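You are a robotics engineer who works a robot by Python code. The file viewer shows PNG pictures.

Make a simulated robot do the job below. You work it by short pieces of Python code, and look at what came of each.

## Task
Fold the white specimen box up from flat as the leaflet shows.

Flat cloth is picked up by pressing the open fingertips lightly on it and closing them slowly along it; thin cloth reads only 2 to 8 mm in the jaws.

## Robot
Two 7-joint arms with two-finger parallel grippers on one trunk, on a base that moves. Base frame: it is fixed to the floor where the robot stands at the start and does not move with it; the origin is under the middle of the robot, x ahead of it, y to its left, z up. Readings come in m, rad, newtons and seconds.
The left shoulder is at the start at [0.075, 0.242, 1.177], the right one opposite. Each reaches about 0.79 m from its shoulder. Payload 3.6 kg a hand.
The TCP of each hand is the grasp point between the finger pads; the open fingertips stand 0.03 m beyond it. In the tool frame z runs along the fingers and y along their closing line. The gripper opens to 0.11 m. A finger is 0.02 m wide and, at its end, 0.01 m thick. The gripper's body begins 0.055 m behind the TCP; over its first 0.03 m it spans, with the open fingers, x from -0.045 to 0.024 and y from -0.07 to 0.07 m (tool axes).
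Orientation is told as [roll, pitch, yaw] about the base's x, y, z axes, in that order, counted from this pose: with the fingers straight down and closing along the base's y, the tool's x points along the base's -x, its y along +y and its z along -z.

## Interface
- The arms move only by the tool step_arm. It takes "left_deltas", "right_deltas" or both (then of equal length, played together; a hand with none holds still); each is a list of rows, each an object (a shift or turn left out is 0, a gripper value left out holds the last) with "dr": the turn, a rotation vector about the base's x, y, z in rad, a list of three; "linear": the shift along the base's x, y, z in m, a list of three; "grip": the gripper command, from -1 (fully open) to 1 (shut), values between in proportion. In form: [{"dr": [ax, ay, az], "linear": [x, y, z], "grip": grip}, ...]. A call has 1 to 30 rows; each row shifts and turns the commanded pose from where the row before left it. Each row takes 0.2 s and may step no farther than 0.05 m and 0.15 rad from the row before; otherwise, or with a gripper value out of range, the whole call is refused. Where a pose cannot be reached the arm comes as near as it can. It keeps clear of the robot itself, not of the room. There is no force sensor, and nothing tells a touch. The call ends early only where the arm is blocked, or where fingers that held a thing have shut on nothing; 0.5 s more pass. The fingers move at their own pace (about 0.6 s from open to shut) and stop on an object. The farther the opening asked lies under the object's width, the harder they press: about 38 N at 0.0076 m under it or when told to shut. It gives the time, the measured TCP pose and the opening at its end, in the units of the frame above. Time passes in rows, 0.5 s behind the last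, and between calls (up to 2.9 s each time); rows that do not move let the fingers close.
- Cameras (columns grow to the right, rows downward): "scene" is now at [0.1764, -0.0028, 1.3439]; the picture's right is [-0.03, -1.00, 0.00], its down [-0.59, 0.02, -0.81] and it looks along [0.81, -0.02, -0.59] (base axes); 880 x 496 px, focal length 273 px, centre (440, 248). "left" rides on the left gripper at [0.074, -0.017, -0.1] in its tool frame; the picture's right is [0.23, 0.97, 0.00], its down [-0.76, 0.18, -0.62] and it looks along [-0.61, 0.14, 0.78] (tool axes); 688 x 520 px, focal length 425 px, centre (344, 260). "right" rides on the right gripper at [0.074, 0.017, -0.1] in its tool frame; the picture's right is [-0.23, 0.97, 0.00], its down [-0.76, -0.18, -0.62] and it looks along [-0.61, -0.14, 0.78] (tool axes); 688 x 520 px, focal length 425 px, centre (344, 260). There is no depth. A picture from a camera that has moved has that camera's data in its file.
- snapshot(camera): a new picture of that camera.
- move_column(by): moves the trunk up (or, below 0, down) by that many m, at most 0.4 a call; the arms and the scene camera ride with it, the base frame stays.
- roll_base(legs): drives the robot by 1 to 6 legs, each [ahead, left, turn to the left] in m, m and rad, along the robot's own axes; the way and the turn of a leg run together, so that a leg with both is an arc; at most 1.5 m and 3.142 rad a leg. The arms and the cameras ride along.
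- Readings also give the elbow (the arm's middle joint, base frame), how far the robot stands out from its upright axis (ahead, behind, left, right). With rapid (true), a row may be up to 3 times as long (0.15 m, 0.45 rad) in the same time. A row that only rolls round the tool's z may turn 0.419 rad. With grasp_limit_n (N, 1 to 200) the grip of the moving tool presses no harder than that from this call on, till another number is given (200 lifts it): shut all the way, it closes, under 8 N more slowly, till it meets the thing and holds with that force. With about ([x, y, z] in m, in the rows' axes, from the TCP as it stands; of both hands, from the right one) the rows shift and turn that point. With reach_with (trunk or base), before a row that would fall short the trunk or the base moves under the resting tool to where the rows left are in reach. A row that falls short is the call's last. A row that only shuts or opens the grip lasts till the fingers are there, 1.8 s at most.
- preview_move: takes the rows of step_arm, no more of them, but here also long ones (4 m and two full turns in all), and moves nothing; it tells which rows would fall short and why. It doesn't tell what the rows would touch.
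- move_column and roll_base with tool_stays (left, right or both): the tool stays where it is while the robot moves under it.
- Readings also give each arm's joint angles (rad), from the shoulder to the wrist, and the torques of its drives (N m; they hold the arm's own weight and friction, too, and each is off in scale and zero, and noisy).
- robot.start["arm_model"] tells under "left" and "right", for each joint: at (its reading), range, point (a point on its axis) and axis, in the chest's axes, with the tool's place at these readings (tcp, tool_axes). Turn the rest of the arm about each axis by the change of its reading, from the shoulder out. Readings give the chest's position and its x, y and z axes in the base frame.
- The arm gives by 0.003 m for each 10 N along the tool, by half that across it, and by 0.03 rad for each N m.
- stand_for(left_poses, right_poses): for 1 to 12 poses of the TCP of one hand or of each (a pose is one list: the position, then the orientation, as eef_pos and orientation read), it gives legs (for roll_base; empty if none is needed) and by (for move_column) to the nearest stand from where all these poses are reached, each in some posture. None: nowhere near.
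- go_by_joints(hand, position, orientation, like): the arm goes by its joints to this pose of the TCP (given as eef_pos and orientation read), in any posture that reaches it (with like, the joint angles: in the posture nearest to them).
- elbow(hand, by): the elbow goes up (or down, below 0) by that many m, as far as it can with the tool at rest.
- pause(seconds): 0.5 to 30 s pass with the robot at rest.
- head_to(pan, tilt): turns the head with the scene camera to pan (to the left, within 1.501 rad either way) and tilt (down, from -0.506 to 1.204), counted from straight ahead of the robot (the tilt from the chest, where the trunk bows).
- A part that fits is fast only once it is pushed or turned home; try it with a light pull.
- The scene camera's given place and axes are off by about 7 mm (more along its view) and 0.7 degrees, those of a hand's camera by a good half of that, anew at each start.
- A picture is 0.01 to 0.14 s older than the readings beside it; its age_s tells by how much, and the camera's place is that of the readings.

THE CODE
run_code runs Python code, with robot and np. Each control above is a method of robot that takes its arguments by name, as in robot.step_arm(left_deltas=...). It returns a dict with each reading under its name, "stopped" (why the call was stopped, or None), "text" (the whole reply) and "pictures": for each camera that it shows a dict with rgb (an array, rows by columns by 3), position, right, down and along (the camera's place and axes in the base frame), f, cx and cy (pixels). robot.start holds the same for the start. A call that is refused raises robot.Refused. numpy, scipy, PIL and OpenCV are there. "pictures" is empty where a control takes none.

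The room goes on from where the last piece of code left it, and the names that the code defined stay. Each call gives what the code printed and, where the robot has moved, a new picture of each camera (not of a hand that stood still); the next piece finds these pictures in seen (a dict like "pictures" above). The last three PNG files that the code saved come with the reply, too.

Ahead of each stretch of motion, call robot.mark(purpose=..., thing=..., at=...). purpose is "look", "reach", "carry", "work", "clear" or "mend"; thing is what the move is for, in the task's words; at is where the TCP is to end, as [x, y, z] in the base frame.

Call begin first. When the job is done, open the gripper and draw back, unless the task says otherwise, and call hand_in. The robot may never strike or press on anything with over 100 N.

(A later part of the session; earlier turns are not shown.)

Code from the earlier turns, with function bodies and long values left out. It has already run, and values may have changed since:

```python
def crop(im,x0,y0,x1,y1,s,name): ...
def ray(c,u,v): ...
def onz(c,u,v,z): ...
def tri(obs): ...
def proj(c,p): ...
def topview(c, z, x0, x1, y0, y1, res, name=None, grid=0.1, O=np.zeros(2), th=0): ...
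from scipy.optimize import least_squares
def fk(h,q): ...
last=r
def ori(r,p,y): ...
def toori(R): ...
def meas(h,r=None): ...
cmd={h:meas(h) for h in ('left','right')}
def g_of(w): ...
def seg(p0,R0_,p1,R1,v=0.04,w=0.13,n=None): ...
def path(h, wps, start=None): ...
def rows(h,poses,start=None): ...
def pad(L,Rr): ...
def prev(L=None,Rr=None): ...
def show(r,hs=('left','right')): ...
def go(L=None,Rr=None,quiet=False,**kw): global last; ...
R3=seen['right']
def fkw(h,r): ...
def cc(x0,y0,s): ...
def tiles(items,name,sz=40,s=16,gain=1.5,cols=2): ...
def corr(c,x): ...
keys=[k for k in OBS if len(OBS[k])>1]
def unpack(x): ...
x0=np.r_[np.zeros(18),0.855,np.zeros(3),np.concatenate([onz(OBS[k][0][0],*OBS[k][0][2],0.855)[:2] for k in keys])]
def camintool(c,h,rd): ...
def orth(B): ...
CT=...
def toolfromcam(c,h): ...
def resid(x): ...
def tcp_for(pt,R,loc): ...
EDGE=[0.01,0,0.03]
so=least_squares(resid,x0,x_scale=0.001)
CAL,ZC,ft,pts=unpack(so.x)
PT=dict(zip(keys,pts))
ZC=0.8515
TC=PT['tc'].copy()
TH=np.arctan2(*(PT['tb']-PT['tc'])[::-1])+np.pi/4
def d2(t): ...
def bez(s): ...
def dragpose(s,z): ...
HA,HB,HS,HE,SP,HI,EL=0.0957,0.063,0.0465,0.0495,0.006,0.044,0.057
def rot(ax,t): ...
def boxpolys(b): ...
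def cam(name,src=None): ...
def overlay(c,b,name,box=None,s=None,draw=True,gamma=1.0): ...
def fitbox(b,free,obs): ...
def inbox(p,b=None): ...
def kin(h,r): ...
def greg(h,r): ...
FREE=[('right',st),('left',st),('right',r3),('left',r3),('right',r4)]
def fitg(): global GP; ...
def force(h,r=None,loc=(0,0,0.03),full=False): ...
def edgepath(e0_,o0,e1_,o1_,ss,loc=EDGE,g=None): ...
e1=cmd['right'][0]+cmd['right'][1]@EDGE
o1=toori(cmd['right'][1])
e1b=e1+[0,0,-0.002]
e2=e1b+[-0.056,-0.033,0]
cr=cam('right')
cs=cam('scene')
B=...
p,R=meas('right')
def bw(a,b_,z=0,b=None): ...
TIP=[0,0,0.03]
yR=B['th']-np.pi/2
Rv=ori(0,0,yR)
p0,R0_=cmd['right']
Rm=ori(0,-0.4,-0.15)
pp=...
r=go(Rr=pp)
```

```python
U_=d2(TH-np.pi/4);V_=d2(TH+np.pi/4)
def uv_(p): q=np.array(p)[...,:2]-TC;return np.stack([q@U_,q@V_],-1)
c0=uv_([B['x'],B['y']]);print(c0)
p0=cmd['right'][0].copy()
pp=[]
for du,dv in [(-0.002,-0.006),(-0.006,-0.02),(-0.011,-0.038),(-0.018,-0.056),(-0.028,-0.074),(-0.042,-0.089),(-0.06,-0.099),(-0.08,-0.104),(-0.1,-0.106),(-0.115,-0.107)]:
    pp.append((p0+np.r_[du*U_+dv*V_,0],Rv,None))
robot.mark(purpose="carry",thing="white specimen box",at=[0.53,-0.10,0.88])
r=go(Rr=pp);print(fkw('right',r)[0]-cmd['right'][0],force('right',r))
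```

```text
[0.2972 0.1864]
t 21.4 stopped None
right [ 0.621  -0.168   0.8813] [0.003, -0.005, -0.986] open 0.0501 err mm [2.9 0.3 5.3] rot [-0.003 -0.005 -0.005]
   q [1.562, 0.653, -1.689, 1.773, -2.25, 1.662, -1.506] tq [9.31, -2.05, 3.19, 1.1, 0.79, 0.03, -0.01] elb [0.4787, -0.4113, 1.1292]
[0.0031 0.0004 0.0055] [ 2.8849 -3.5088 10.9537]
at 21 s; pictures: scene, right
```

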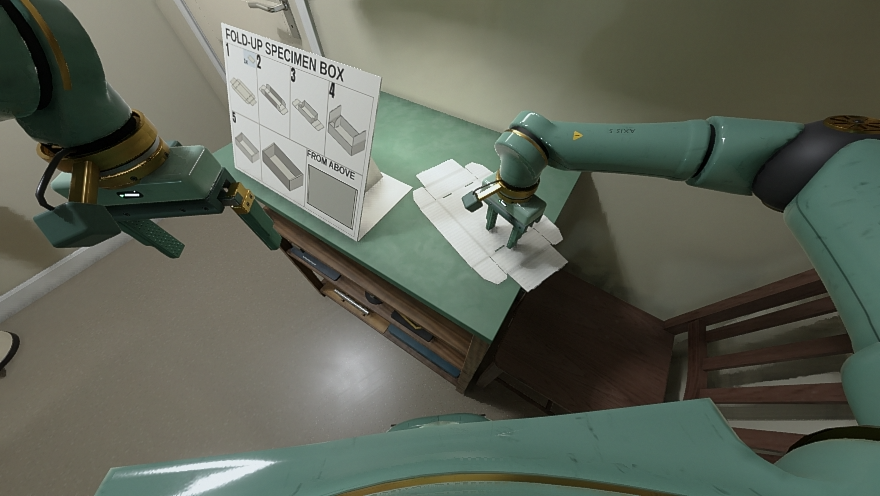

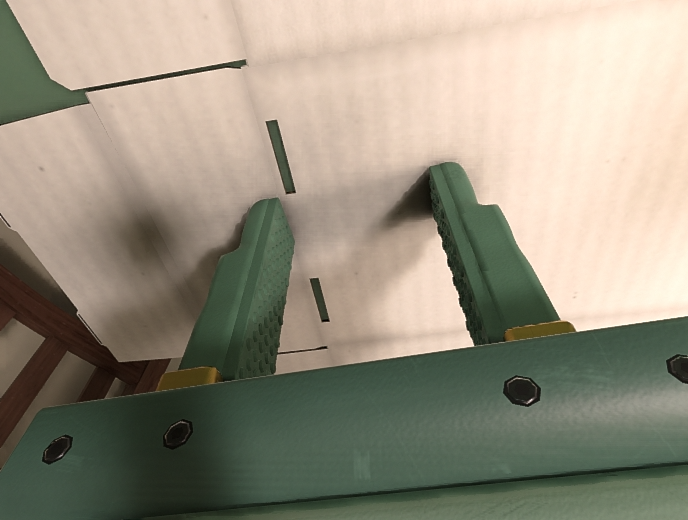

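```python
cr=cam('right');cs=cam('scene')
B=fitbox(B,['x','y','th','z'],[(cr,'floor',1,(247,66)),(cr,'floor',2,(328,348)),(cr,('slot',-1,1),1,(277,120)),(cr,('slot',-1,1),0,(296,193)),(cr,('slot',-1,-1),0,(318,278)),(cr,('slot',-1,-1),1,(330,321)),(cr,('i',-1),2,(119,362)),(cs,('i',1),1,(416,176)),(cs,('i',1),2,(451,158))])
B.pop('z')
overlay(cs,B,'b.png')
p,R=meas('right');print([inbox(p+R@[0.0,y,0.03]) for y in (0.03,0,-0.03)])
print(proj(cs,[*PT['lf'],ZC+0.001]),inbox([*PT['lf'],ZC]),uv_([B['x'],B['y']]),uv_(PT['lf']))
```

```text
{'x': 0.689, 'y': -0.1423, 'th': 0.5181, 'z': 0.8495} res [-1.3 -1.8 -1.2  0.3  0.5  1.5  0.3  0.1  0.8  0.9  0.   0.8  1.4 -1.7
 -0.2 -0.5  0.9  0.8]
b.png (387, 133, 593, 317) 6
[array([-0.0417,  0.0132, -0.0001]), array([-0.0717,  0.0112, -0.0002]), array([-0.1016,  0.0092, -0.0003])]
[412.3298 187.0394] [0.1622 0.0862 0.    ] [0.2426 0.1421] [0.2242 0.3249]
at 21 s; pictures: b.png
```

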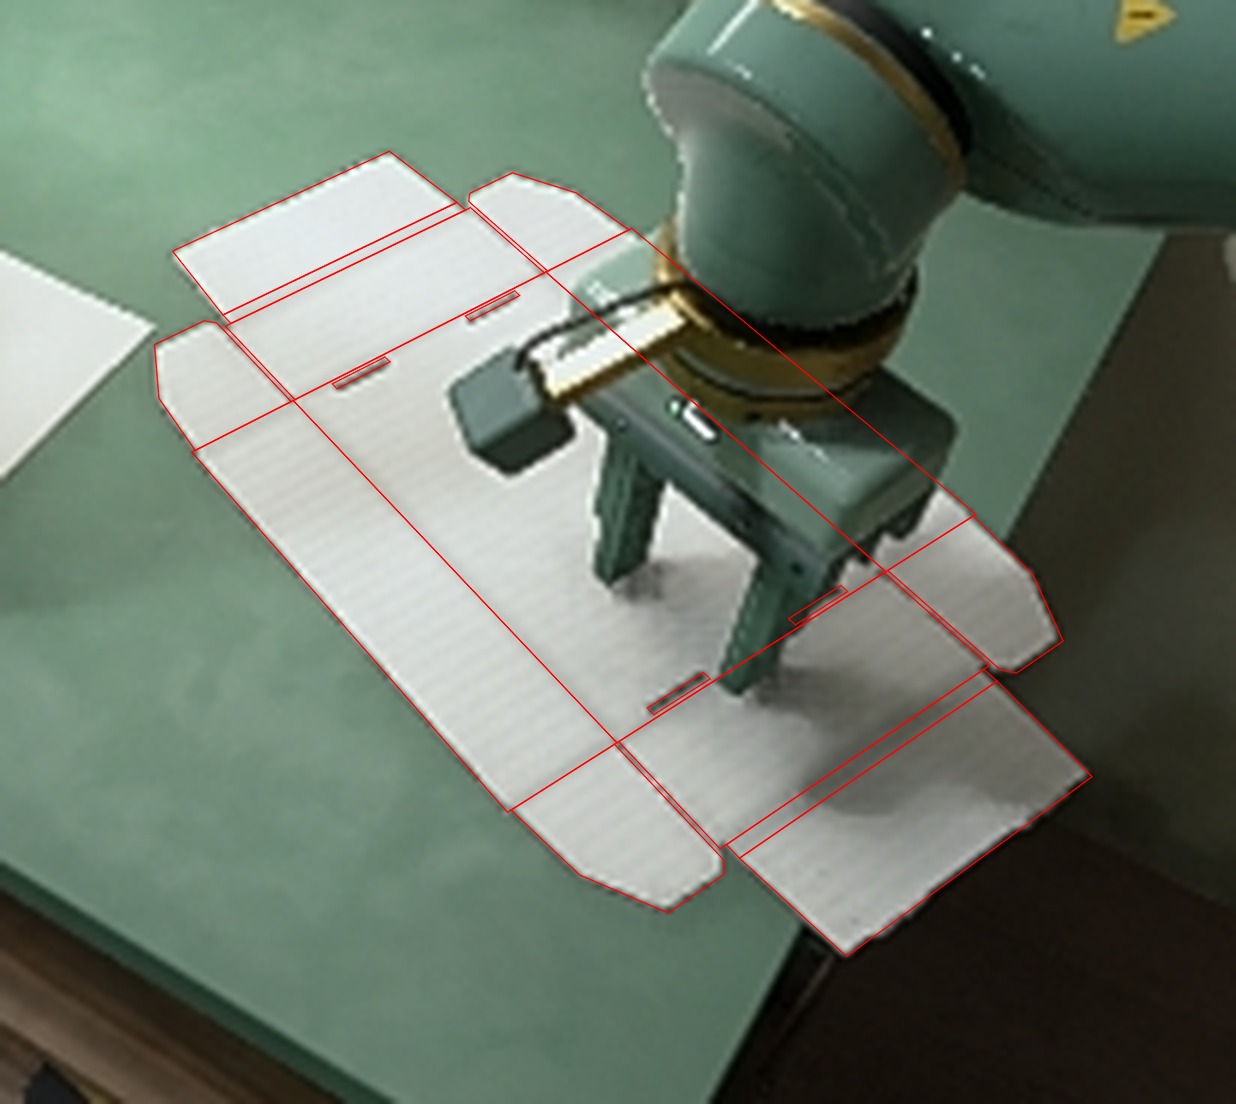

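```python
P1=np.array([0.1527,-0.066]);P2=np.array([0.068,-0.1095]);dl=P1-P2;wE=np.linalg.norm(dl);print(wE)
Re=ori(0,0,B['th']+np.arctan2(dl[1],dl[0])-np.pi/2)
m=(P1+P2)/2+[0.005,-0.006]
p0=cmd['right'][0]
pp=path('right',[(p0+[0.01,0,0.02],Rv,dict(n=2,g=g_of(wE))),(tcp_for(bw(m[0]-0.005,m[1],0.014),Re,EDGE),Re,dict(v=0.04)),(tcp_for(bw(*m,0.004),Re,EDGE),Re,dict(n=2)),(tcp_for(bw(*m,-0.005),Re,EDGE),Re,dict(n=2))])
print(pp[-1][0],toori(Re));prev(Rr=pp);
```

```text
0.09521733035535075
[ 0.844  -0.1721  0.8765] [ 0.      0.     -0.5783]
right hand would fall short: row 8, 9, 10 (row 8: the arm is stretched; short by 0.034 m and 0.052 rad; the last pose is in reach with the trunk moved by -0.2 m; with reach_with the robot looks for a place from which the rows are in reach)
at 21 s; pictures: scene
```

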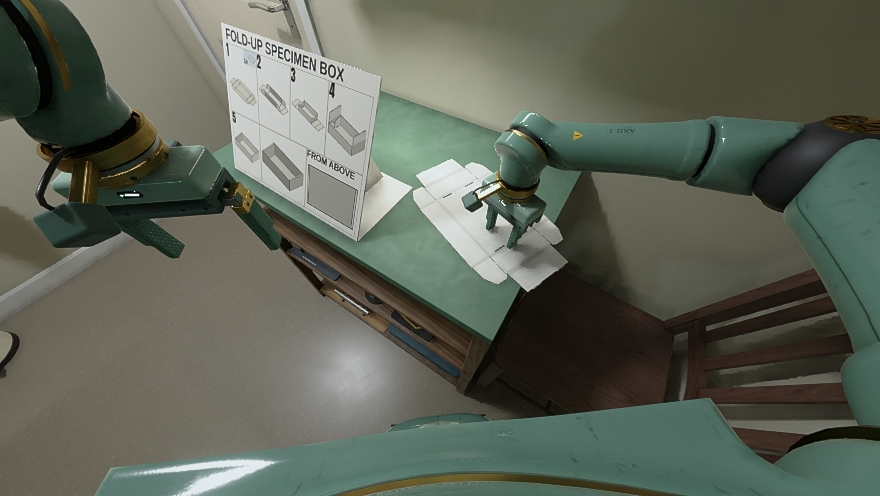

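```python
yE=B['th']+np.arctan2(dl[1],dl[0])-np.pi/2
Re=ori(0,-0.47,yE)
pp=path('right',[(p0+[0.01,0,0.02],Rv,dict(n=2,g=g_of(wE))),(tcp_for(bw(m[0]-0.005,m[1],0.014),Re,EDGE),Re,dict(v=0.04)),(tcp_for(bw(*m,0.004),Re,EDGE),Re,dict(n=2)),(tcp_for(bw(*m,-0.005),Re,EDGE),Re,dict(n=2))])
if 'every row' in prev(Rr=pp)['text']:
    robot.mark(purpose="reach",thing="far edge of the white specimen box",at=pp[-1][0].tolist())
    r=go(Rr=pp);print(fkw('right',r)[0]-cmd['right'][0],force('right',r,EDGE))
    p,R=meas('right');print([inbox(p+R@[0.01,y,0.03]) for y in (wE/2,-wE/2)])
```

```text
every row is in reach
t 23.8 stopped None
right [ 0.8362 -0.1619  0.8815] [-0.002, -0.472, -0.583] open 0.095 err mm [4.5 2.2 3.7] rot [-0.003 -0.001 -0.006]
   q [1.602, 0.14, -1.841, 0.796, -2.335, 1.381, -2.117] tq [19.59, -0.14, 4.33, -1.59, -0.5, -0.2, 0.06] elb [0.5259, -0.2627, 1.1321]
[0.0029 0.0019 0.0031] [-0.8889 -0.3686  1.8159]
[array([ 0.1628, -0.0726, -0.0014]), array([ 0.0778, -0.1156, -0.0012])]
at 24 s; pictures: scene, right
```

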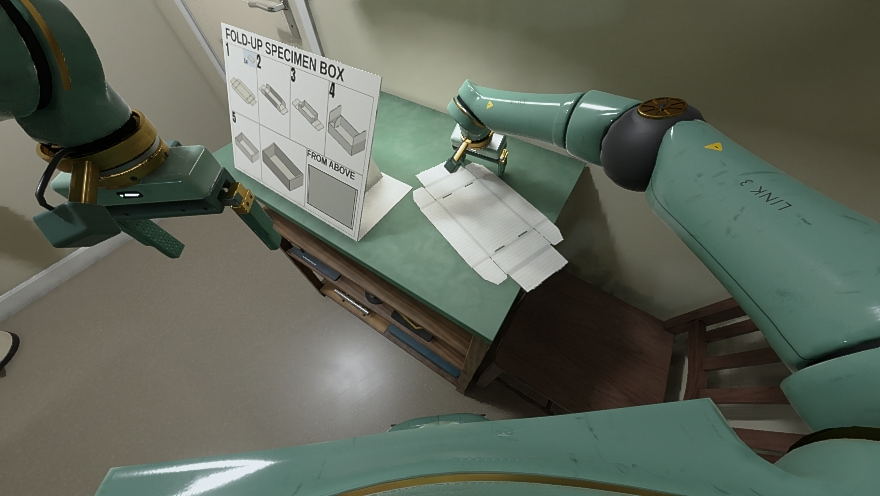

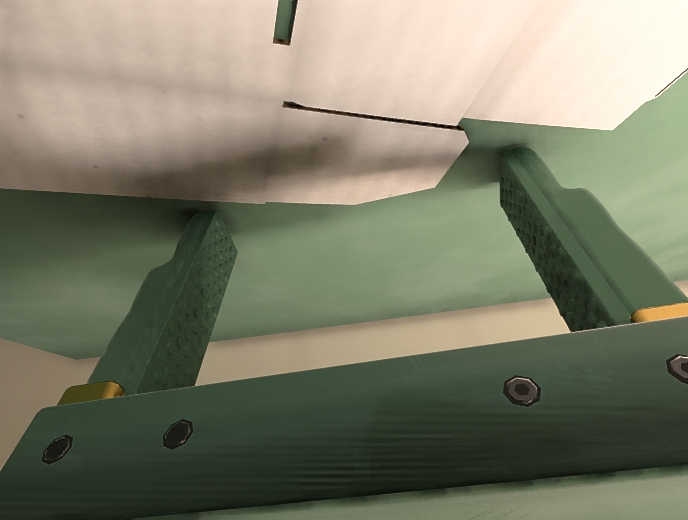

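```python
cmd['right']=(cmd['right'][0]+[0.002,0.002,0.002],cmd['right'][1])
e1=cmd['right'][0]+Re@EDGE+[0,0,-0.0008]
Ab,Bb=np.r_[d2(B['th']),0],np.r_[d2(B['th']+np.pi/2),0]
steps=[(-0.006,0.004),(-0.014,0.0085),(-0.026,0.0145),(-0.039,0.021),(-0.052,0.029),(-0.065,0.04),(-0.077,0.054),(-0.086,0.066)]
pp=[]
for i,(da,db) in enumerate(steps):
    R=ori(0,-0.47+0.3*(i+1)/len(steps),yE);pp.append((tcp_for(e1+da*Ab+db*Bb,R,EDGE),R,None))
robot.mark(purpose="carry",thing="white specimen box",at=[0.675,-0.115,0.88])
r=go(Rr=pp);print(fkw('right',r)[0]-cmd['right'][0],force('right',r,EDGE))
```

```text
t 25.9 stopped None
right [ 0.7353 -0.1512  0.8822] [0.011, -0.178, -0.589] open 0.095 err mm [1.1 1.3 3.2] rot [ 0.005 -0.013 -0.009]
   q [1.621, 0.396, -1.759, 1.304, -2.248, 1.557, -2.04] tq [11.48, -2.49, 3.52, 0.77, 0.91, 0.73, -0.21] elb [0.5164, -0.3365, 1.1404]
[0.0002 0.0015 0.0028] [ 4.3198 -1.5483  8.5297]
at 26 s; pictures: scene, right
```

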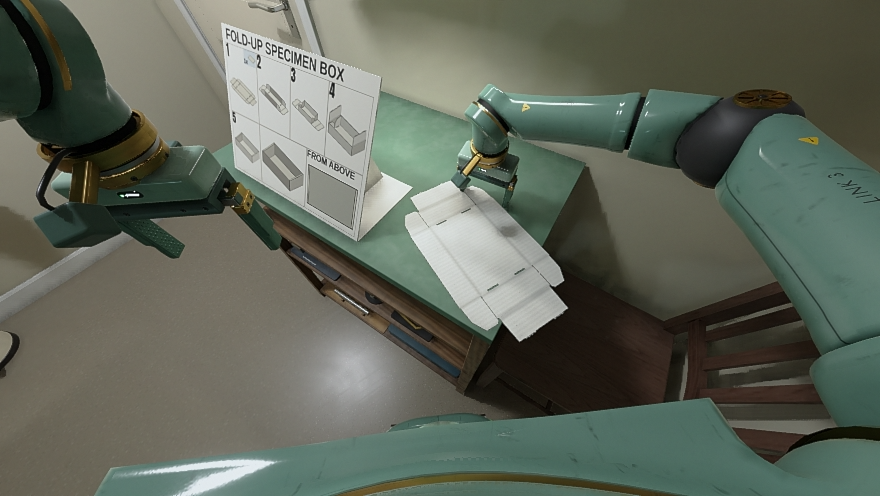

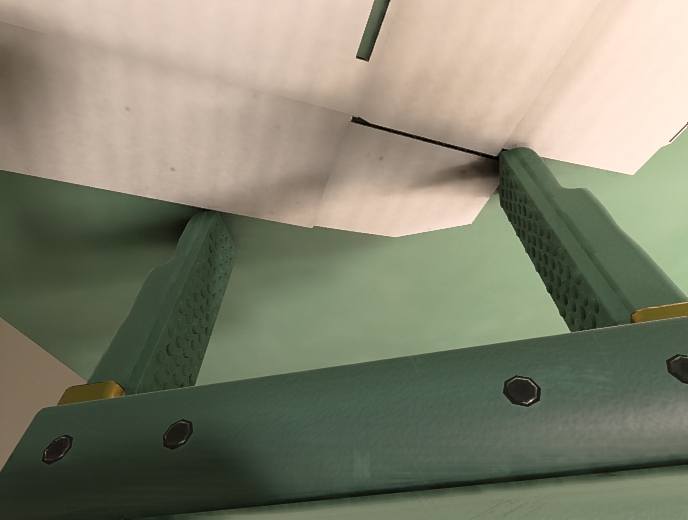

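```python
cr=cam('right');cs=cam('scene')
B=fitbox(B,['x','y','th','z'],[(cr,'floor',3,(351,119)),(cr,('slot',1,-1),1,(356,58)),(cr,('i',1),2,(634,175)),(cr,('e',1,-1),3,(472,224)),(cr,('s',-1),1,(313,228)),(cs,('i',1),1,(411,197)),(cs,('i',-1),1,(519,341)),(cs,('i',-1),2,(568,307))])
B.pop('z')
overlay(cs,B,'b.png');print(uv_([B['x'],B['y']]))
```

```text
{'x': 0.6021, 'y': -0.1174, 'th': 0.4539, 'z': 0.851} res [ 1.4  1.1  0.6 -0.7 -1.  -0.2  0.4 -0.8 -0.4  1.5 -0.5  0.9  1.4  3.1
  1.2  3.5]
b.png (380, 155, 594, 369) 5
[0.1588 0.1082]
at 26 s; pictures: b.png
```

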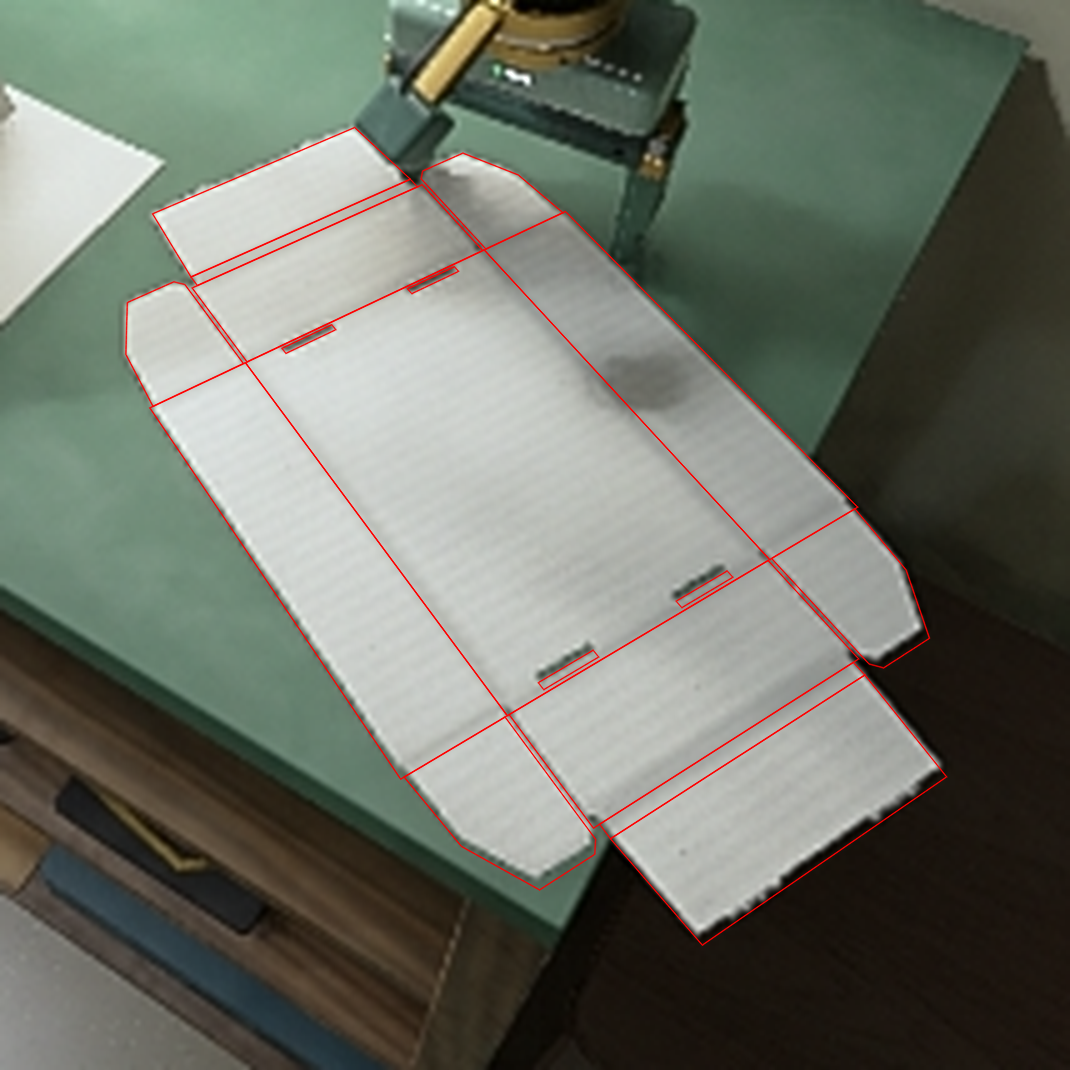

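```python
pT,RT=toolfromcam(R3,'right');c3_=corr(R3,CAL['r'])
for uv in [(240,210),(226,250),(205,259),(188,305),(160,370),(476,163),(496,200),(518,202),(540,240),(587,314)]:
    o,d=ray(c3_,*uv);o=RT.T@(o-pT);d=RT.T@d;print(uv,(o+d*(0.009-o[0])/d[0]).round(4))
cT=TC+0.079*U_+0.08*V_
dxy=np.r_[cT-[B['x'],B['y']],0]
e1=cmd['right'][0]+cmd['right'][1]@EDGE+[0,0,0.0008];o1=toori(cmd['right'][1])
ss=[0.05,0.14,0.26,0.39,0.52,0.65,0.77,0.88,0.96,1.0]
ppR=edgepath(e1,o1,e1+dxy,[0,-0.05,o1[2]],ss)
Bt=dict(x=cT[0],y=cT[1],th=B['th'])
RLh=ori(0,-0.65,B['th']-np.pi/2)
cmd['left']=(fkw('left',last)[0]-[0,0,0.0005],meas('left')[1])
ppL=path('left',[(tcp_for(bw(-0.012,0.03,0.035,Bt),RLh,EDGE),RLh,dict(n=10,g=g_of(0.06)))])
prev(ppL,ppR);
```

```text
(240, 210) [ 0.009  -0.0398  0.0281]
(226, 250) [ 0.009  -0.0397  0.0053]
(205, 259) [ 0.009  -0.0458  0.0026]
(188, 305) [ 0.009  -0.0452 -0.0171]
(160, 370) [ 0.009  -0.0457 -0.0378]
(476, 163) [0.009  0.0403 0.0278]
(496, 200) [0.009  0.0403 0.0049]
(518, 202) [0.009  0.0453 0.002 ]
(540, 240) [ 0.009   0.045  -0.0153]
(587, 314) [ 0.009   0.0453 -0.0398]
every row is in reach
at 26 s; pictures: scene
```

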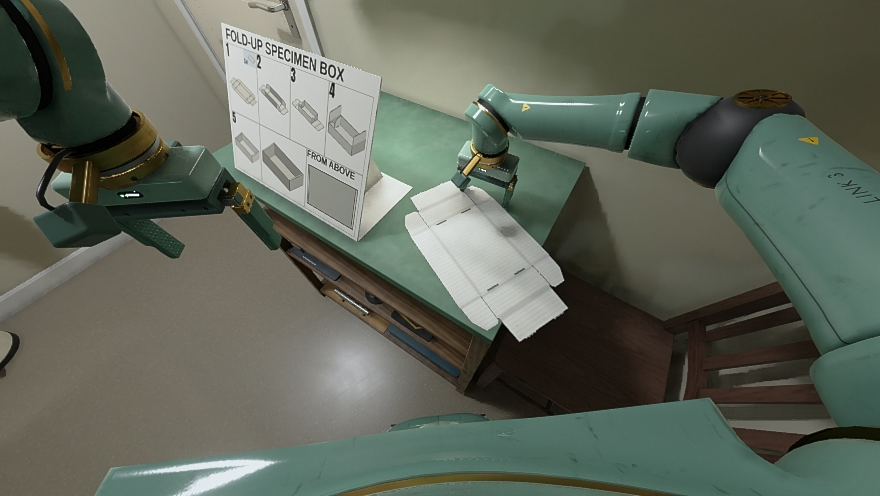

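```python
from scipy.spatial import cKDTree
def boxpts(lo,hi,st=0.004):
    g=[np.linspace(l,h,max(2,int(np.ceil((h-l)/st))+1)) for l,h in zip(lo,hi)]
    P_=np.stack(np.meshgrid(*g,indexing='ij'),-1).reshape(-1,3)
    return P_[np.any((np.abs(P_-lo)<1e-9)|(np.abs(P_-hi)<1e-9),1)]
def handparts(h,w):
    d={}
    for s in (1,-1):
        d['f',s]=np.concatenate([boxpts([-.01,w/2,.004],[.01,w/2+.01,.03],0.002),boxpts([-.01,w/2,-.055],[.01,w/2+.0155,.004],0.003)])*[1,s,1]
    d['body']=boxpts([-.045,-.07 if w>0.08 else -0.06,-.11],[.024,.07 if w>0.08 else 0.06,-.055],0.008)
    t=np.linspace(0,2*np.pi,30);d['wrist']=np.concatenate([np.c_[.046*np.cos(t),.046*np.sin(t),np.full(30,z)] for z in np.arange(-.24,-.11,.01)])
    d['cam']=boxpts([-.02,-.02,-.03],[.02,.02,.003],0.008)@CT[h][1].T+CT[h][0]
    return d
def handpts(h,p,R,w): return np.concatenate(list(handparts(h,w).values()))@R.T+p
def handgap(L,Rr,wl,wr):
    L=L or [(*cmd['left'],None)];Rr=Rr or [(*cmd['right'],None)];L,Rr=pad(L,Rr);o=[]
    for a,b in zip(L,Rr): o.append(cKDTree(handpts('left',a[0],a[1],wl)).query(handpts('right',b[0],b[1],wr))[0].min())
    return np.round(np.array(o)*1000).astype(int)
g=handgap(ppL,ppR,0.06,0.095);print(g)
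if g.min()>22:
    r=go(ppL,ppR);print(fkw('right',r)[0]-cmd['right'][0],force('right',r,EDGE),fkw('left',r)[0]-cmd['left'][0],force('left',r,EDGE))
```

```text
[260 231 201 174 149 126 110  83  53  26]
t 28.3 stopped None
left [ 0.4923 -0.0575  0.9175] [-0.009, -0.645, -1.114] open 0.0597 err mm [-1.2  2.   1.1] rot [ 0.001  0.009 -0.003]
   q [1.14, 0.387, -1.435, 2.231, 1.154, -1.524, 1.077] tq [10.68, -2.07, 5.3, 3.13, -0.29, 0.32, 0.04] elb [0.4653, 0.3298, 1.016]
right [ 0.6583 -0.1276  0.8816] [0.009, -0.057, -0.584] open 0.0952 err mm [ 1.2 -0.   2.6] rot [ 0.004 -0.011 -0.005]
   q [1.609, 0.489, -1.744, 1.606, -2.222, 1.607, -1.881] tq [11.93, -0.98, 3.65, 0.46, 0.66, 0.64, -0.23] elb [0.5028, -0.3664, 1.1393]
[-0.0005 -0.0006  0.002 ] [3.797  0.0564 6.6378] [-0.0011  0.0018  0.0007] [ 2.0001 -0.9656 -1.0873]
at 28 s; pictures: scene, right, left
```

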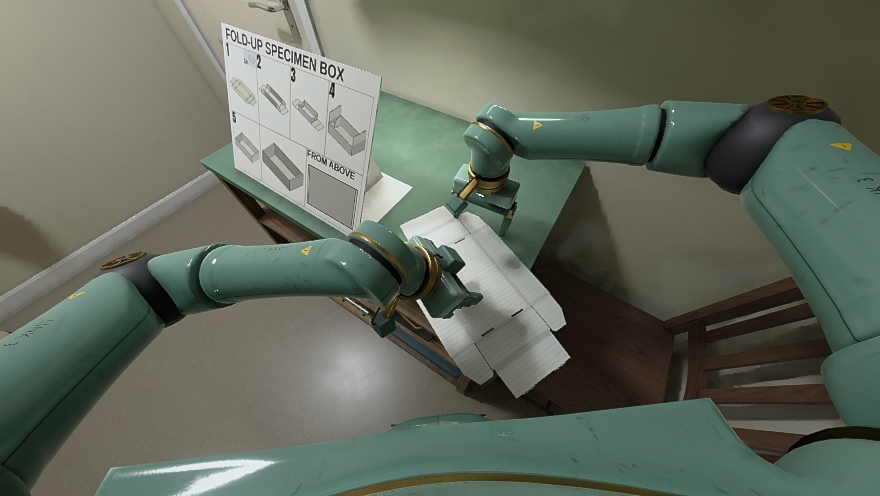

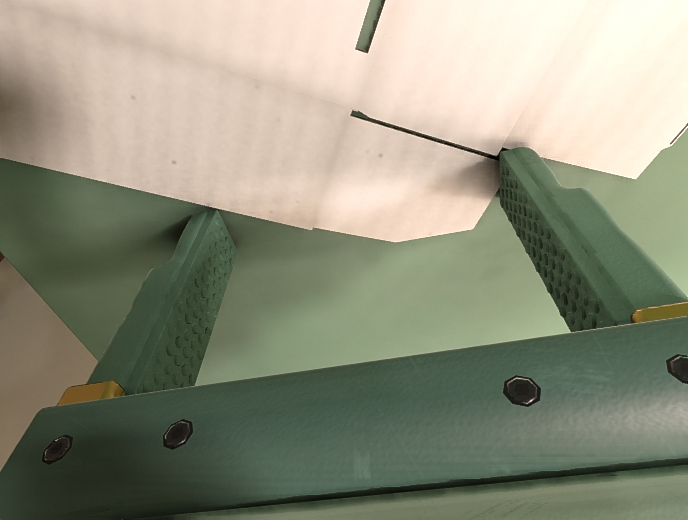

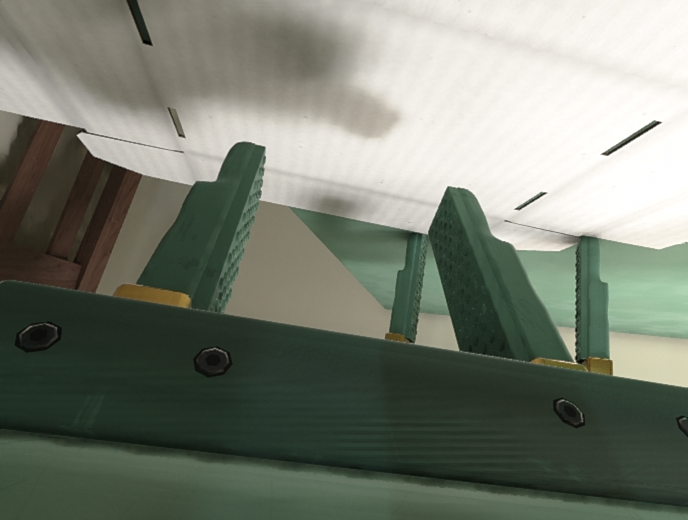

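```python
FREE.append(('left',last));fitg()
V5=dict(seen);r5=last
cr=cam('right');cs=cam('scene');cl=cam('left')
ob=[(cr,'floor',3,(350,113)),(cr,('slot',1,-1),1,(355,49)),(cr,('i',1),2,(637,179)),(cr,('e',1,-1),3,(473,229)),(cr,('s',-1),1,(312,230)),
(cl,'floor',3,(504,221)),(cl,'floor',2,(185,152)),(cl,('slot',1,1),1,(655,120.5)),(cl,('slot',1,1),0,(600,154)),(cl,('slot',-1,1),0,(153,46)),(cl,('slot',-1,-1),1,(187,138)),(cl,('slot',1,-1),1,(513,209)),
(cs,('i',1),1,(399,226)),(cs,('i',-1),1,(516,398)),(cs,('i',-1),2,(571,357))]
B=fitbox(B,['x','y','th','z'],ob);B.pop('z')
overlay(cs,B,'a.png');overlay(cl,B,'b.png');print(uv_([B['x'],B['y']]))
print([uv_(onz(cl,*uv,0.8495)) for uv in [(290,208),(383,309)]],[uv_(onz(cr,*uv,0.8495)) for uv in [(0,252),(97,360)]])
```

```text
{'x': 0.522, 'y': -0.094, 'th': 0.4622, 'z': 0.8511} res [ 3.1  4.1  1.7  3.5 -0.1  0.5  2.6  1.1  1.9  4.1  1.3 -2.1 -4.8 -0.7
 -0.1 -3.4  1.5 -2.7 -5.1 -2.6 -4.1 -1.3  1.2 -1.9  1.3 -0.3  3.7  2.4
  2.3  1.7]
a.png (368, 180, 598, 425) 4
b.png (0, 0, 688, 400) 2
[0.0813 0.0773]
[array([ 0.1755, -0.0039]), array([ 0.5586, -0.0088])] [array([ 0.2119, -0.0023]), array([ 0.2822, -0.0025])]
at 28 s; pictures: a.png, b.png
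```

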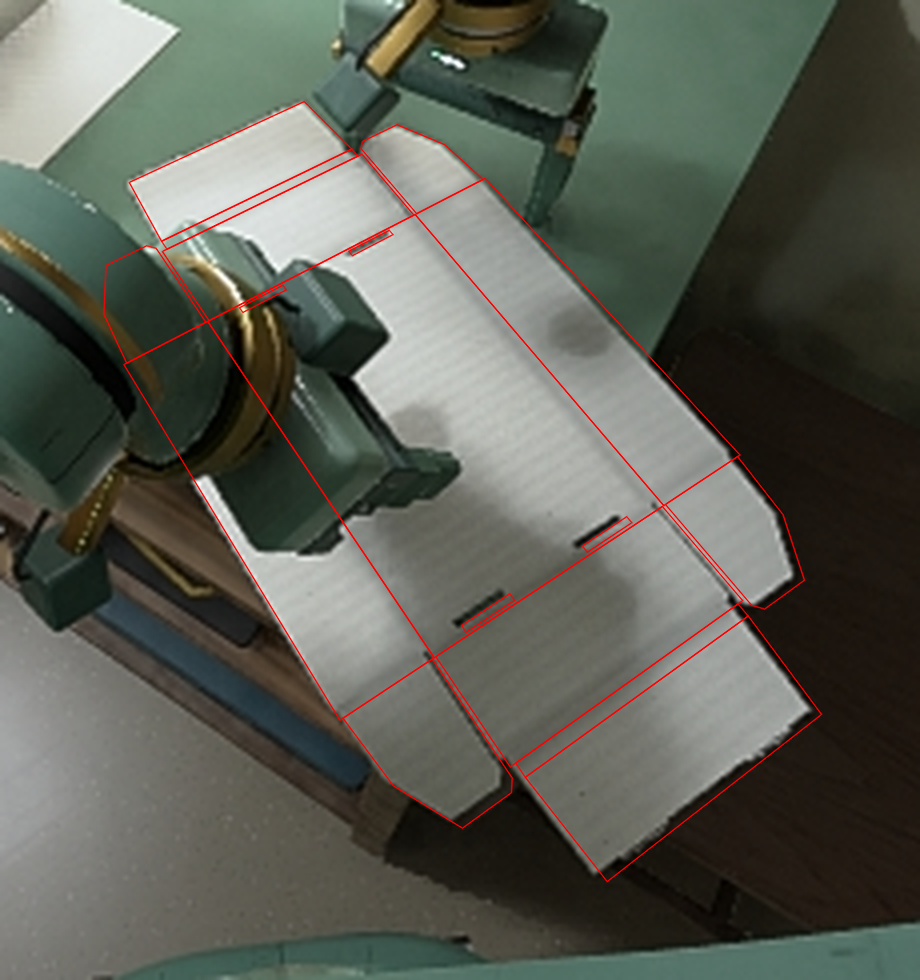

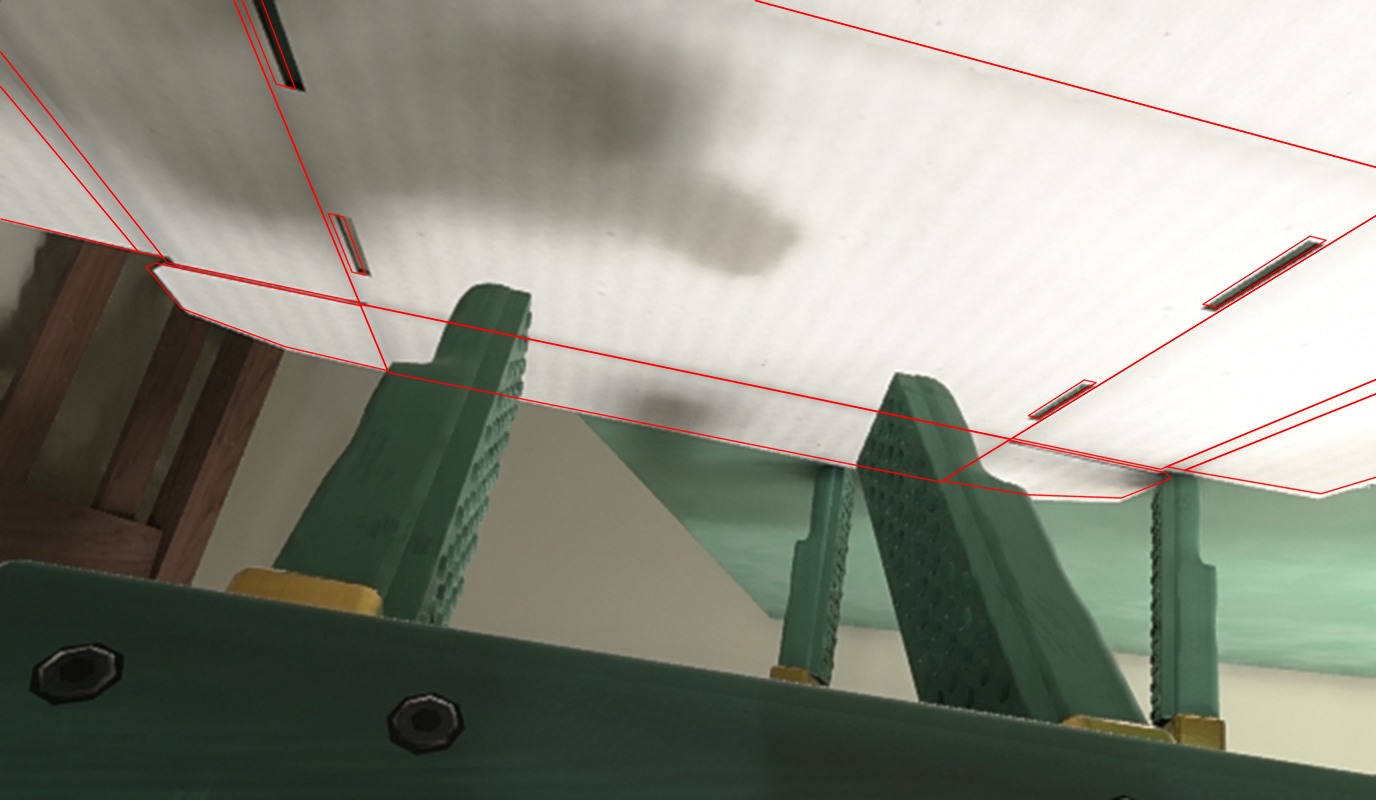

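```python
sv=cc(368,180,4)
ob5=[({id(cr):'right',id(cl):'left',id(cs):'scene'}[id(c)],k,i,uv) for c,k,i,uv in ob[:-3]]+[('scene',('i',1),1,sv(127,183)),('scene',('i',-1),1,sv(595,876)),('scene',('i',-1),2,sv(812,708)),('scene','floor',1,sv(425,652)),('scene','floor',2,sv(652,503)),('scene',('e',-1,1),3,sv(450,822)),('scene',('e',-1,-1),3,sv(795,575)),('scene',('e',1,-1),3,sv(396,123))]
K0=dict(HA=HA,HB=HB,HS=HS,HE=HE,HI=HI,EL=EL)
def res2(x):
    global HA,HB,HS,HE,HI,EL
    cal,z,ft,pts=unpack(x[:len(x0)]);y=x[len(x0):]
    HA,HB,HS,HE,HI,EL=np.array(list(K0.values()))*(1+y[3])+y[4:10]
    pl=boxpolys(dict(x=y[0],y=y[1],th=y[2],z=z));out=[resid(x[:len(x0)]),[(z-0.8515)/0.0005],y[4:10]/0.0005,y[10:]/np.tile([.0007]*3+[.002]*3,2)]
    cs_={n:corr(V5[n],cal[n[0]]+{'right':y[10:16],'left':y[16:22],'scene':0}[n]) for n in V5}
    for n,k,i,uv in ob5:
        p=pl[k][i]
        if k[0]=='slot':p=np.r_[y[:2],z]+(p-np.r_[y[:2],z])*(1+y[3])
        out.append((proj(cs_[n],p)-uv)/(0.5 if n=='scene' else 1.2))
    return np.concatenate(out)
s2_=least_squares(res2,np.r_[so.x,B['x'],B['y'],B['th'],np.zeros(19)],x_scale=0.001);res2(s2_.x)
CAL,z_,ft,pts=unpack(s2_.x[:len(x0)]);y=s2_.x[len(x0):];B=dict(x=y[0],y=y[1],th=y[2]);TC=dict(zip(keys,pts))['tc']
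print(CAL,z_,y,HA,HB,HS,HE,HI,EL,TC,np.round(s2_.fun[-40:],1),uv_([B['x'],B['y']]))
def arc(r,angs,t=0.0015): return [(r*np.cos(np.radians(f))+t*np.sin(np.radians(f)),r*np.sin(np.radians(f))-t*np.cos(np.radians(f))) for f in angs]
th=B['th'];RLh=ori(0,-0.65,th-np.pi/2);RRf=ori(0,0.87,th-np.pi/2)
def sideP(sb,a,s,z,R,loc): return tcp_for(bw(a,sb*(HB+s),z),R,loc)
ppL=path('left',[(tcp_for(bw(-0.012,0.0,0.012),RLh,EDGE),RLh,dict(n=6)),(tcp_for(bw(-0.012,-0.003,-0.005),RLh,EDGE),RLh,dict(n=4))])
p0,R0_=cmd['right']
ppR=path('right',[(p0+[0.012,-0.012,0.014],R0_,dict(n=1)),(sideP(-1,-0.066,0.068,0.022,RRf,EDGE),RRf,dict(n=8,g=1.0)),(sideP(-1,-0.068,0.06,-0.005,RRf,EDGE),RRf,dict(n=1)),(sideP(-1,-0.068,0.048,-0.02,RRf,EDGE),RRf,dict(n=1)),(sideP(-1,-0.068,0.033,-0.021,RRf,EDGE),RRf,dict(n=1))])
fold=[(sideP(-1,-0.068,s,z,RRf,EDGE),RRf,None) for s,z in [(0.032,-0.011),(0.032,-0.002),(0.031,0.007),(0.028,0.015)]+arc(0.032,[45,60,75,90,102,112])]
prev(ppL,ppR+fold);print(handgap(ppL,ppR+fold,0.06,0.0))
```

```text
{'s': array([ 0.0019,  0.0035, -0.004 ,  0.0005, -0.0082, -0.0004]), 'r': array([-0.0052, -0.0035,  0.0005, -0.0013,  0.0034, -0.0044]), 'l': array([-0.0029,  0.0014,  0.0032,  0.0005, -0.0007, -0.0007])} 0.8511333405833914 [ 0.5229 -0.0924  0.4588 -0.0099 -0.0005  0.0003 -0.0003  0.0005  0.0005
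  0.0002  0.0009 -0.0002  0.0006  0.0001 -0.0001  0.0002  0.0004 -0.0006
 -0.0004  0.0011  0.0008 -0.0007] 0.09430224242196296 0.06269193941206157 0.045762927132541924 0.04947001191136255 0.04402422380181241 0.05663039947721518 [ 0.4096 -0.1052] [ 0.6  0.6  1.  -0.6 -1.1 -0.3  0.1 -0.5 -0.2  0.6  0.3 -0.6 -0.8  0.6
 -0.9 -0.   0.9 -0.1  0.7 -0.2 -0.7 -0.1  1.  -0.3  0.4 -0.3  0.2 -0.3
 -0.6  1.2  0.4  0.   1.4 -0.3  1.  -0.8 -0.5  0.8 -0.2  1.6] [0.0814 0.0799]
every row is in reach
[ 41  55  71  87 100 100 106 108 113 105  96  82  78  77  75  72  69  64
  59  52  46  41]
at 28 s; pictures: scene
```

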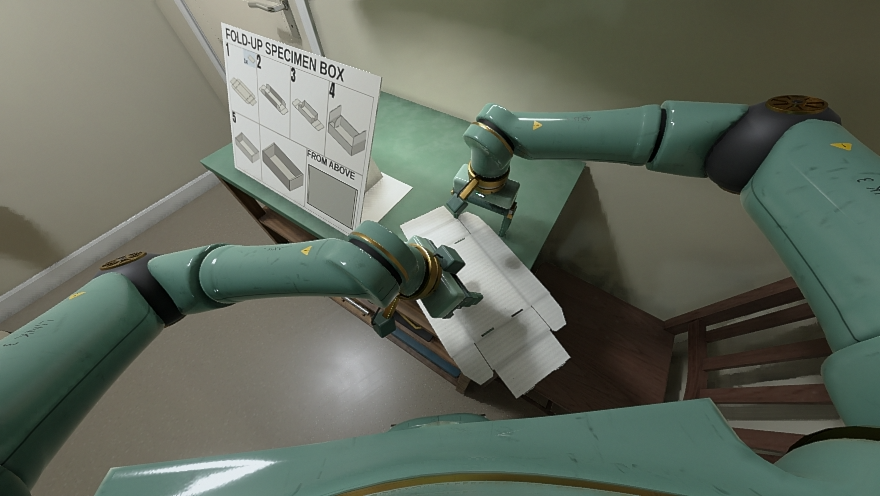

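```python
ZT=0.8497
def tablegap(h,pp,w):
    o=[]
    for p,R,_ in pp:
        P_=handpts(h,p,R,w);q=uv_(P_);d=np.c_[-0.003-q[:,0],-0.003-q[:,1],P_[:,2]-ZT]
        o.append((np.linalg.norm(np.maximum(d,0),axis=1)+np.minimum(d.max(1),0)).min())
    return np.round(np.array(o)*1000).astype(int)
print(tablegap('right',ppR+fold,0.0),tablegap('right',ppR[:6],0.095),tablegap('left',ppL,0.06))
if tablegap('right',ppR+fold,0.0).min()>4 and tablegap('right',ppR[:6],0.095).min()>4:
    robot.mark(purpose="reach",thing="right long side and floor of the white specimen box",at=ppR[-1][0].tolist())
    r=go(ppL,ppR)
def rep(r=None):
    r=r or last
    for h in ('left','right'):
        p,R,_=fkw(h,r);print(h,'fk-cmd',np.round((p-cmd[h][0])*1000,1),'F',force(h,r).round(1),'edge in box',np.round(inbox(p+R@EDGE)*1000,1))
rep()
```

```text
[13 11 10  8  7  7  7 11 31 22 13  7  9 10 12 14 15 17 18 19 18 17] [13 10  7  5  5 10] [33 29 25 21 18 14 10  5  1 -3]
t 31.4 stopped None
left [ 0.5101 -0.0887  0.8824] [0.0, -0.656, -1.111] open 0.0598 err mm [1.1 2.6 6. ] rot [-0.005 -0.003  0.001]
   q [1.075, 0.297, -1.464, 2.058, 1.03, -1.426, 0.993] tq [8.25, -1.9, 2.12, 1.14, 0.37, -0.21, 0.03] elb [0.4597, 0.2994, 0.9975]
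right [ 0.5174 -0.2355  0.843 ] [-0.002, 0.867, -1.109] open 0.0 err mm [ 0.  -0.8  0.8] rot [-0.003 -0.     0.005]
   q [1.11, 1.091, -1.449, 1.712, -1.375, 1.386, -2.131] tq [11.35, 4.84, 5.98, 1.14, 0.5, 0.38, -0.02] elb [0.359, -0.5083, 1.0827]
left fk-cmd [0.1 1.7 4.4] F [1.4 0.3 8.5] edge in box [-11.1  -1.7  -0.6]
right fk-cmd [-0.4 -1.5  0.9] F [-1.3  0.8 -0.7] edge in box [-69.2 -96.9 -20.2]
at 31 s; pictures: scene, right, left
```

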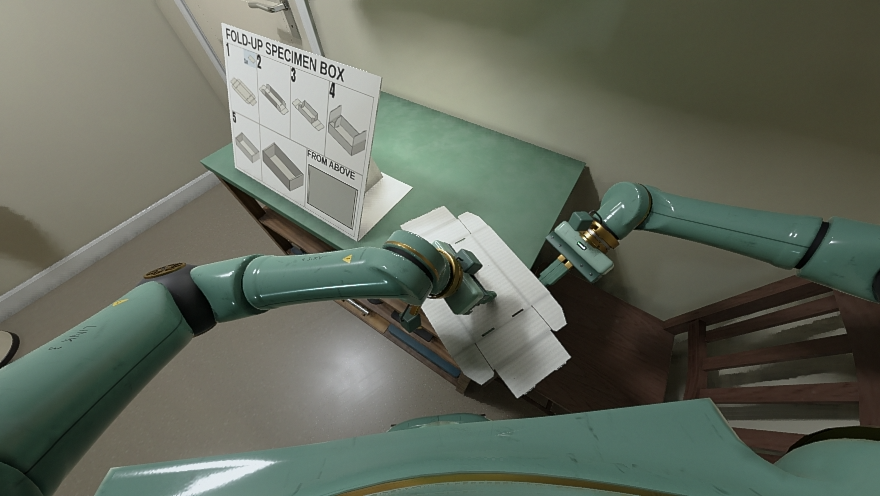

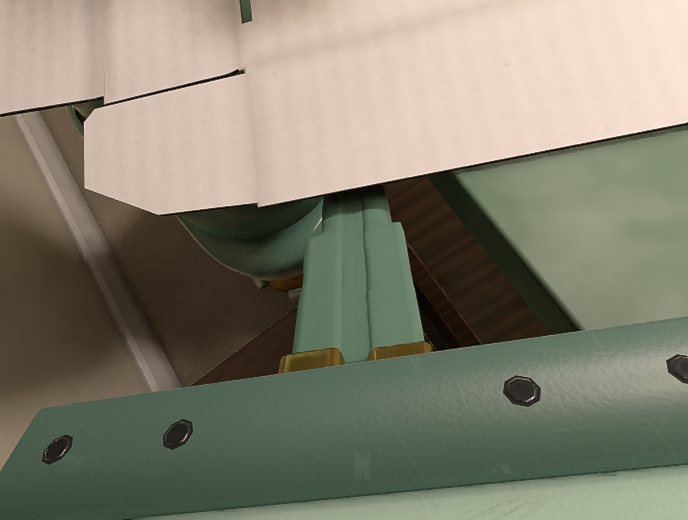

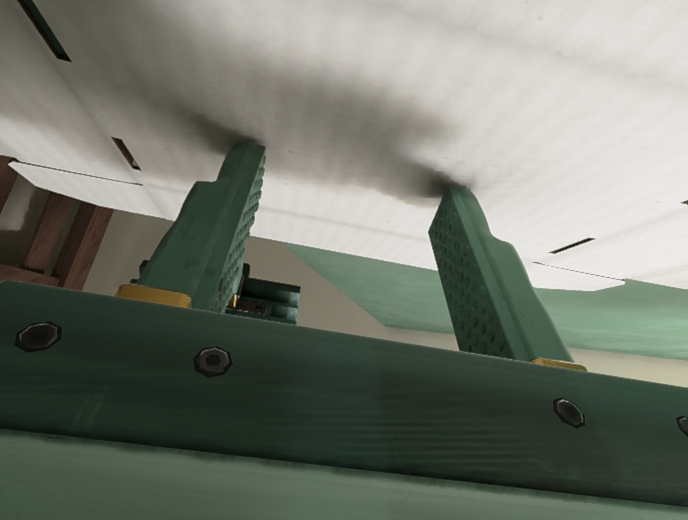

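```python
FREE.append(('right',last));fitg()
robot.mark(purpose="work",thing="right long side of the white specimen box",at=fold[-1][0].tolist())
r=go([(cmd['left'][0]+[0,0,-0.0015],cmd['left'][1],None)],fold[:6]);rep()
```

```text
t 33.0 stopped None
left [ 0.5102 -0.0888  0.8824] [0.0, -0.655, -1.109] open 0.0598 err mm [1.2 2.5 7.5] rot [-0.004 -0.002  0.003]
   q [1.075, 0.295, -1.464, 2.058, 1.03, -1.428, 0.995] tq [7.75, -2.18, 1.43, 0.7, 0.5, -0.07, 0.06] elb [0.4597, 0.2994, 0.9975]
right [ 0.5113 -0.2217  0.8905] [-0.001, 0.862, -1.11] open 0.0 err mm [ 0.9 -1.1  0.3] rot [-0.007 -0.003  0.003]
   q [1.169, 1.14, -1.41, 1.855, -1.389, 1.403, -1.993] tq [10.53, 2.41, 6.55, 2.37, 1.24, 0.57, -0.02] elb [0.3546, -0.5172, 1.0989]
left fk-cmd [-0.1  1.2  6.2] F [ 1.1  2.8 11.2] edge in box [-11.6  -2.   -0.3]
right fk-cmd [-0.  -1.9 -0.8] F [ 0.5 -2.6 -2.8] edge in box [-68.9 -81.8  25.9]
at 33 s; pictures: scene, right
```

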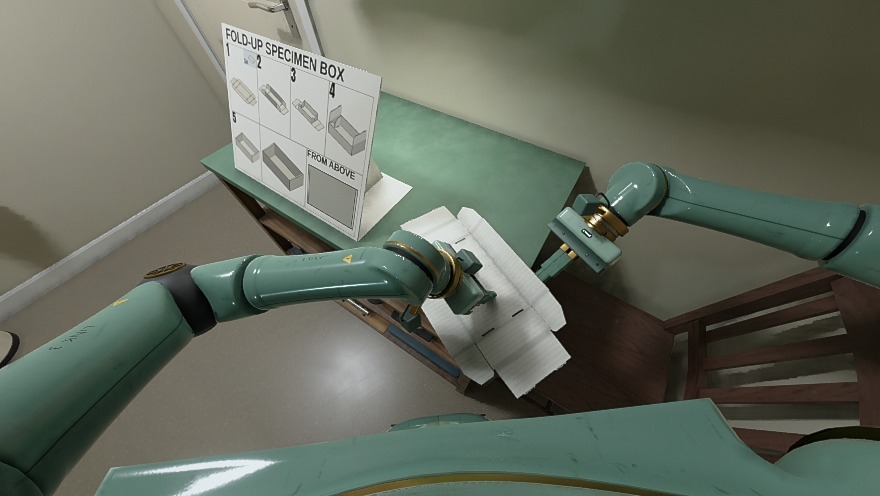

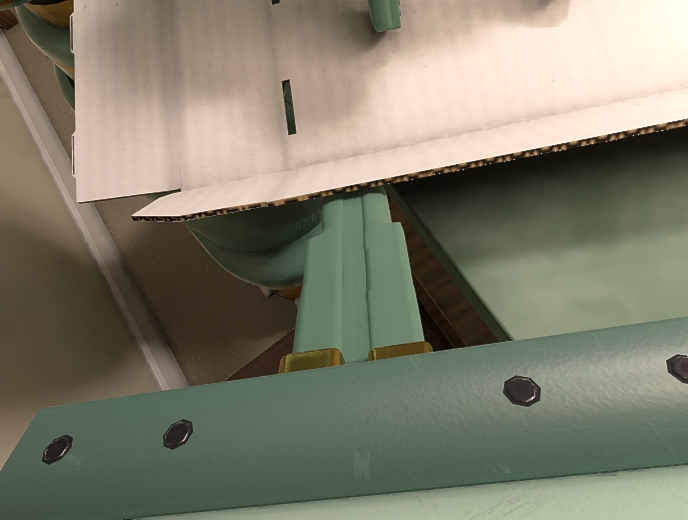

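```python
f2=[(sideP(-1,-0.066,s,z,RRf,EDGE),RRf,None) for s,z in arc(0.034,[75,90,103,114,122])]
print(handgap(None,f2,0.06,0))
r=go(None,f2);rep()
```

```text
[60 54 47 41 36]
t 34.5 stopped None
right [ 0.4986 -0.1893  0.8927] [0.0, 0.865, -1.109] open 0.0 err mm [ 1.5 -0.1 -0.1] rot [-0.004 -0.002  0.003]
   q [1.155, 1.105, -1.401, 1.939, -1.414, 1.326, -1.861] tq [10.15, 2.06, 5.73, 2.32, 0.75, 0.2, 0.06] elb [0.3635, -0.5113, 1.0921]
left fk-cmd [-0.2  1.2  6.2] F [ 0.6  4.6 12.6] edge in box [-11.6  -2.   -0.2]
right fk-cmd [ 1.1 -0.6  0.4] F [ 0.4 -3.   0.2] edge in box [-65.4 -47.1  29.8]
at 35 s; pictures: scene, right
```

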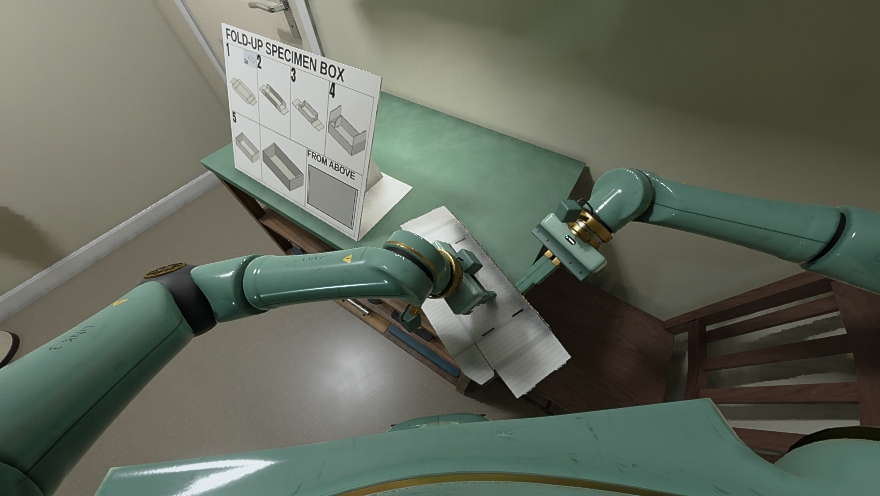

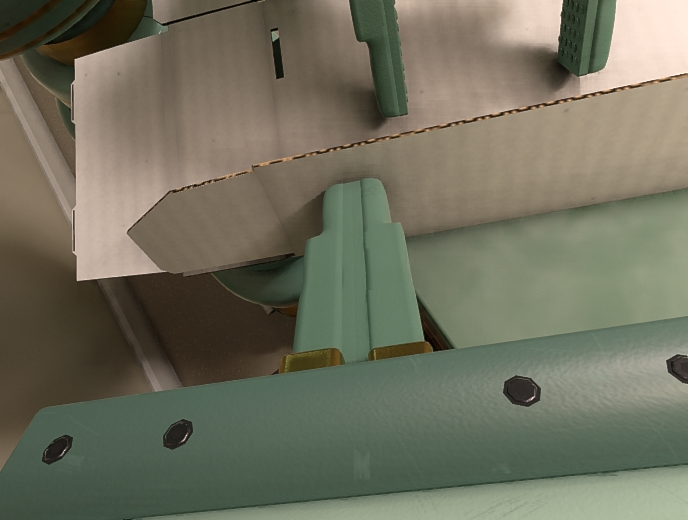

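```python
cr=cam('right')
B[('s',-1)]=2.0
B=fitbox(B,['x','y','th',('s',-1)],[(cr,('i',-1),1,(75,59)),(cr,('i',-1),2,(77,280)),(cr,('slot',-1,1),0,(284,77)),(cr,('slot',-1,1),1,(279,28)),(cr,('s',-1),2,(251,165)),(cr,('e',-1,-1),3,(126,231))])
robot.mark(purpose="clear",thing="right long side of the white specimen box",at=sideP(-1,-0.06,0.022,0.04,RRf,EDGE).tolist())
r=go(None,[(sideP(-1,-0.064,s,z,RRf,EDGE),RRf,None) for s,z in [(-0.006,0.034),(0.008,0.037),(0.022,0.04)]]);rep()
```

```text
{'x': 0.523, 'y': -0.0927, 'th': 0.4382, ('s', -1): np.float64(123.8)} res [ 1.6 -1.8 -1.5 -0.5 -1.9  0.6 -2.1 -0.2  1.5  0.3  1.8  1.1]
t 35.5 stopped None
right [ 0.5168 -0.2245  0.9053] [-0.002, 0.867, -1.11] open 0.0 err mm [ 2.8 -1.6  2.1] rot [-0.003 -0.     0.004]
   q [1.189, 1.147, -1.386, 1.852, -1.384, 1.449, -1.998] tq [11.27, 3.72, 6.28, 1.26, 0.46, 0.31, 0.04] elb [0.3539, -0.5199, 1.1025]
left fk-cmd [-0.2  2.8  6.9] F [ 0.1  4.2 12.6] edge in box [-10.8  -0.6   0.5]
right fk-cmd [ 1.4 -1.2  2.5] F [-0.8  0.4 -0.7] edge in box [-63.3 -86.4  42.4]
at 36 s; pictures: scene, right
```

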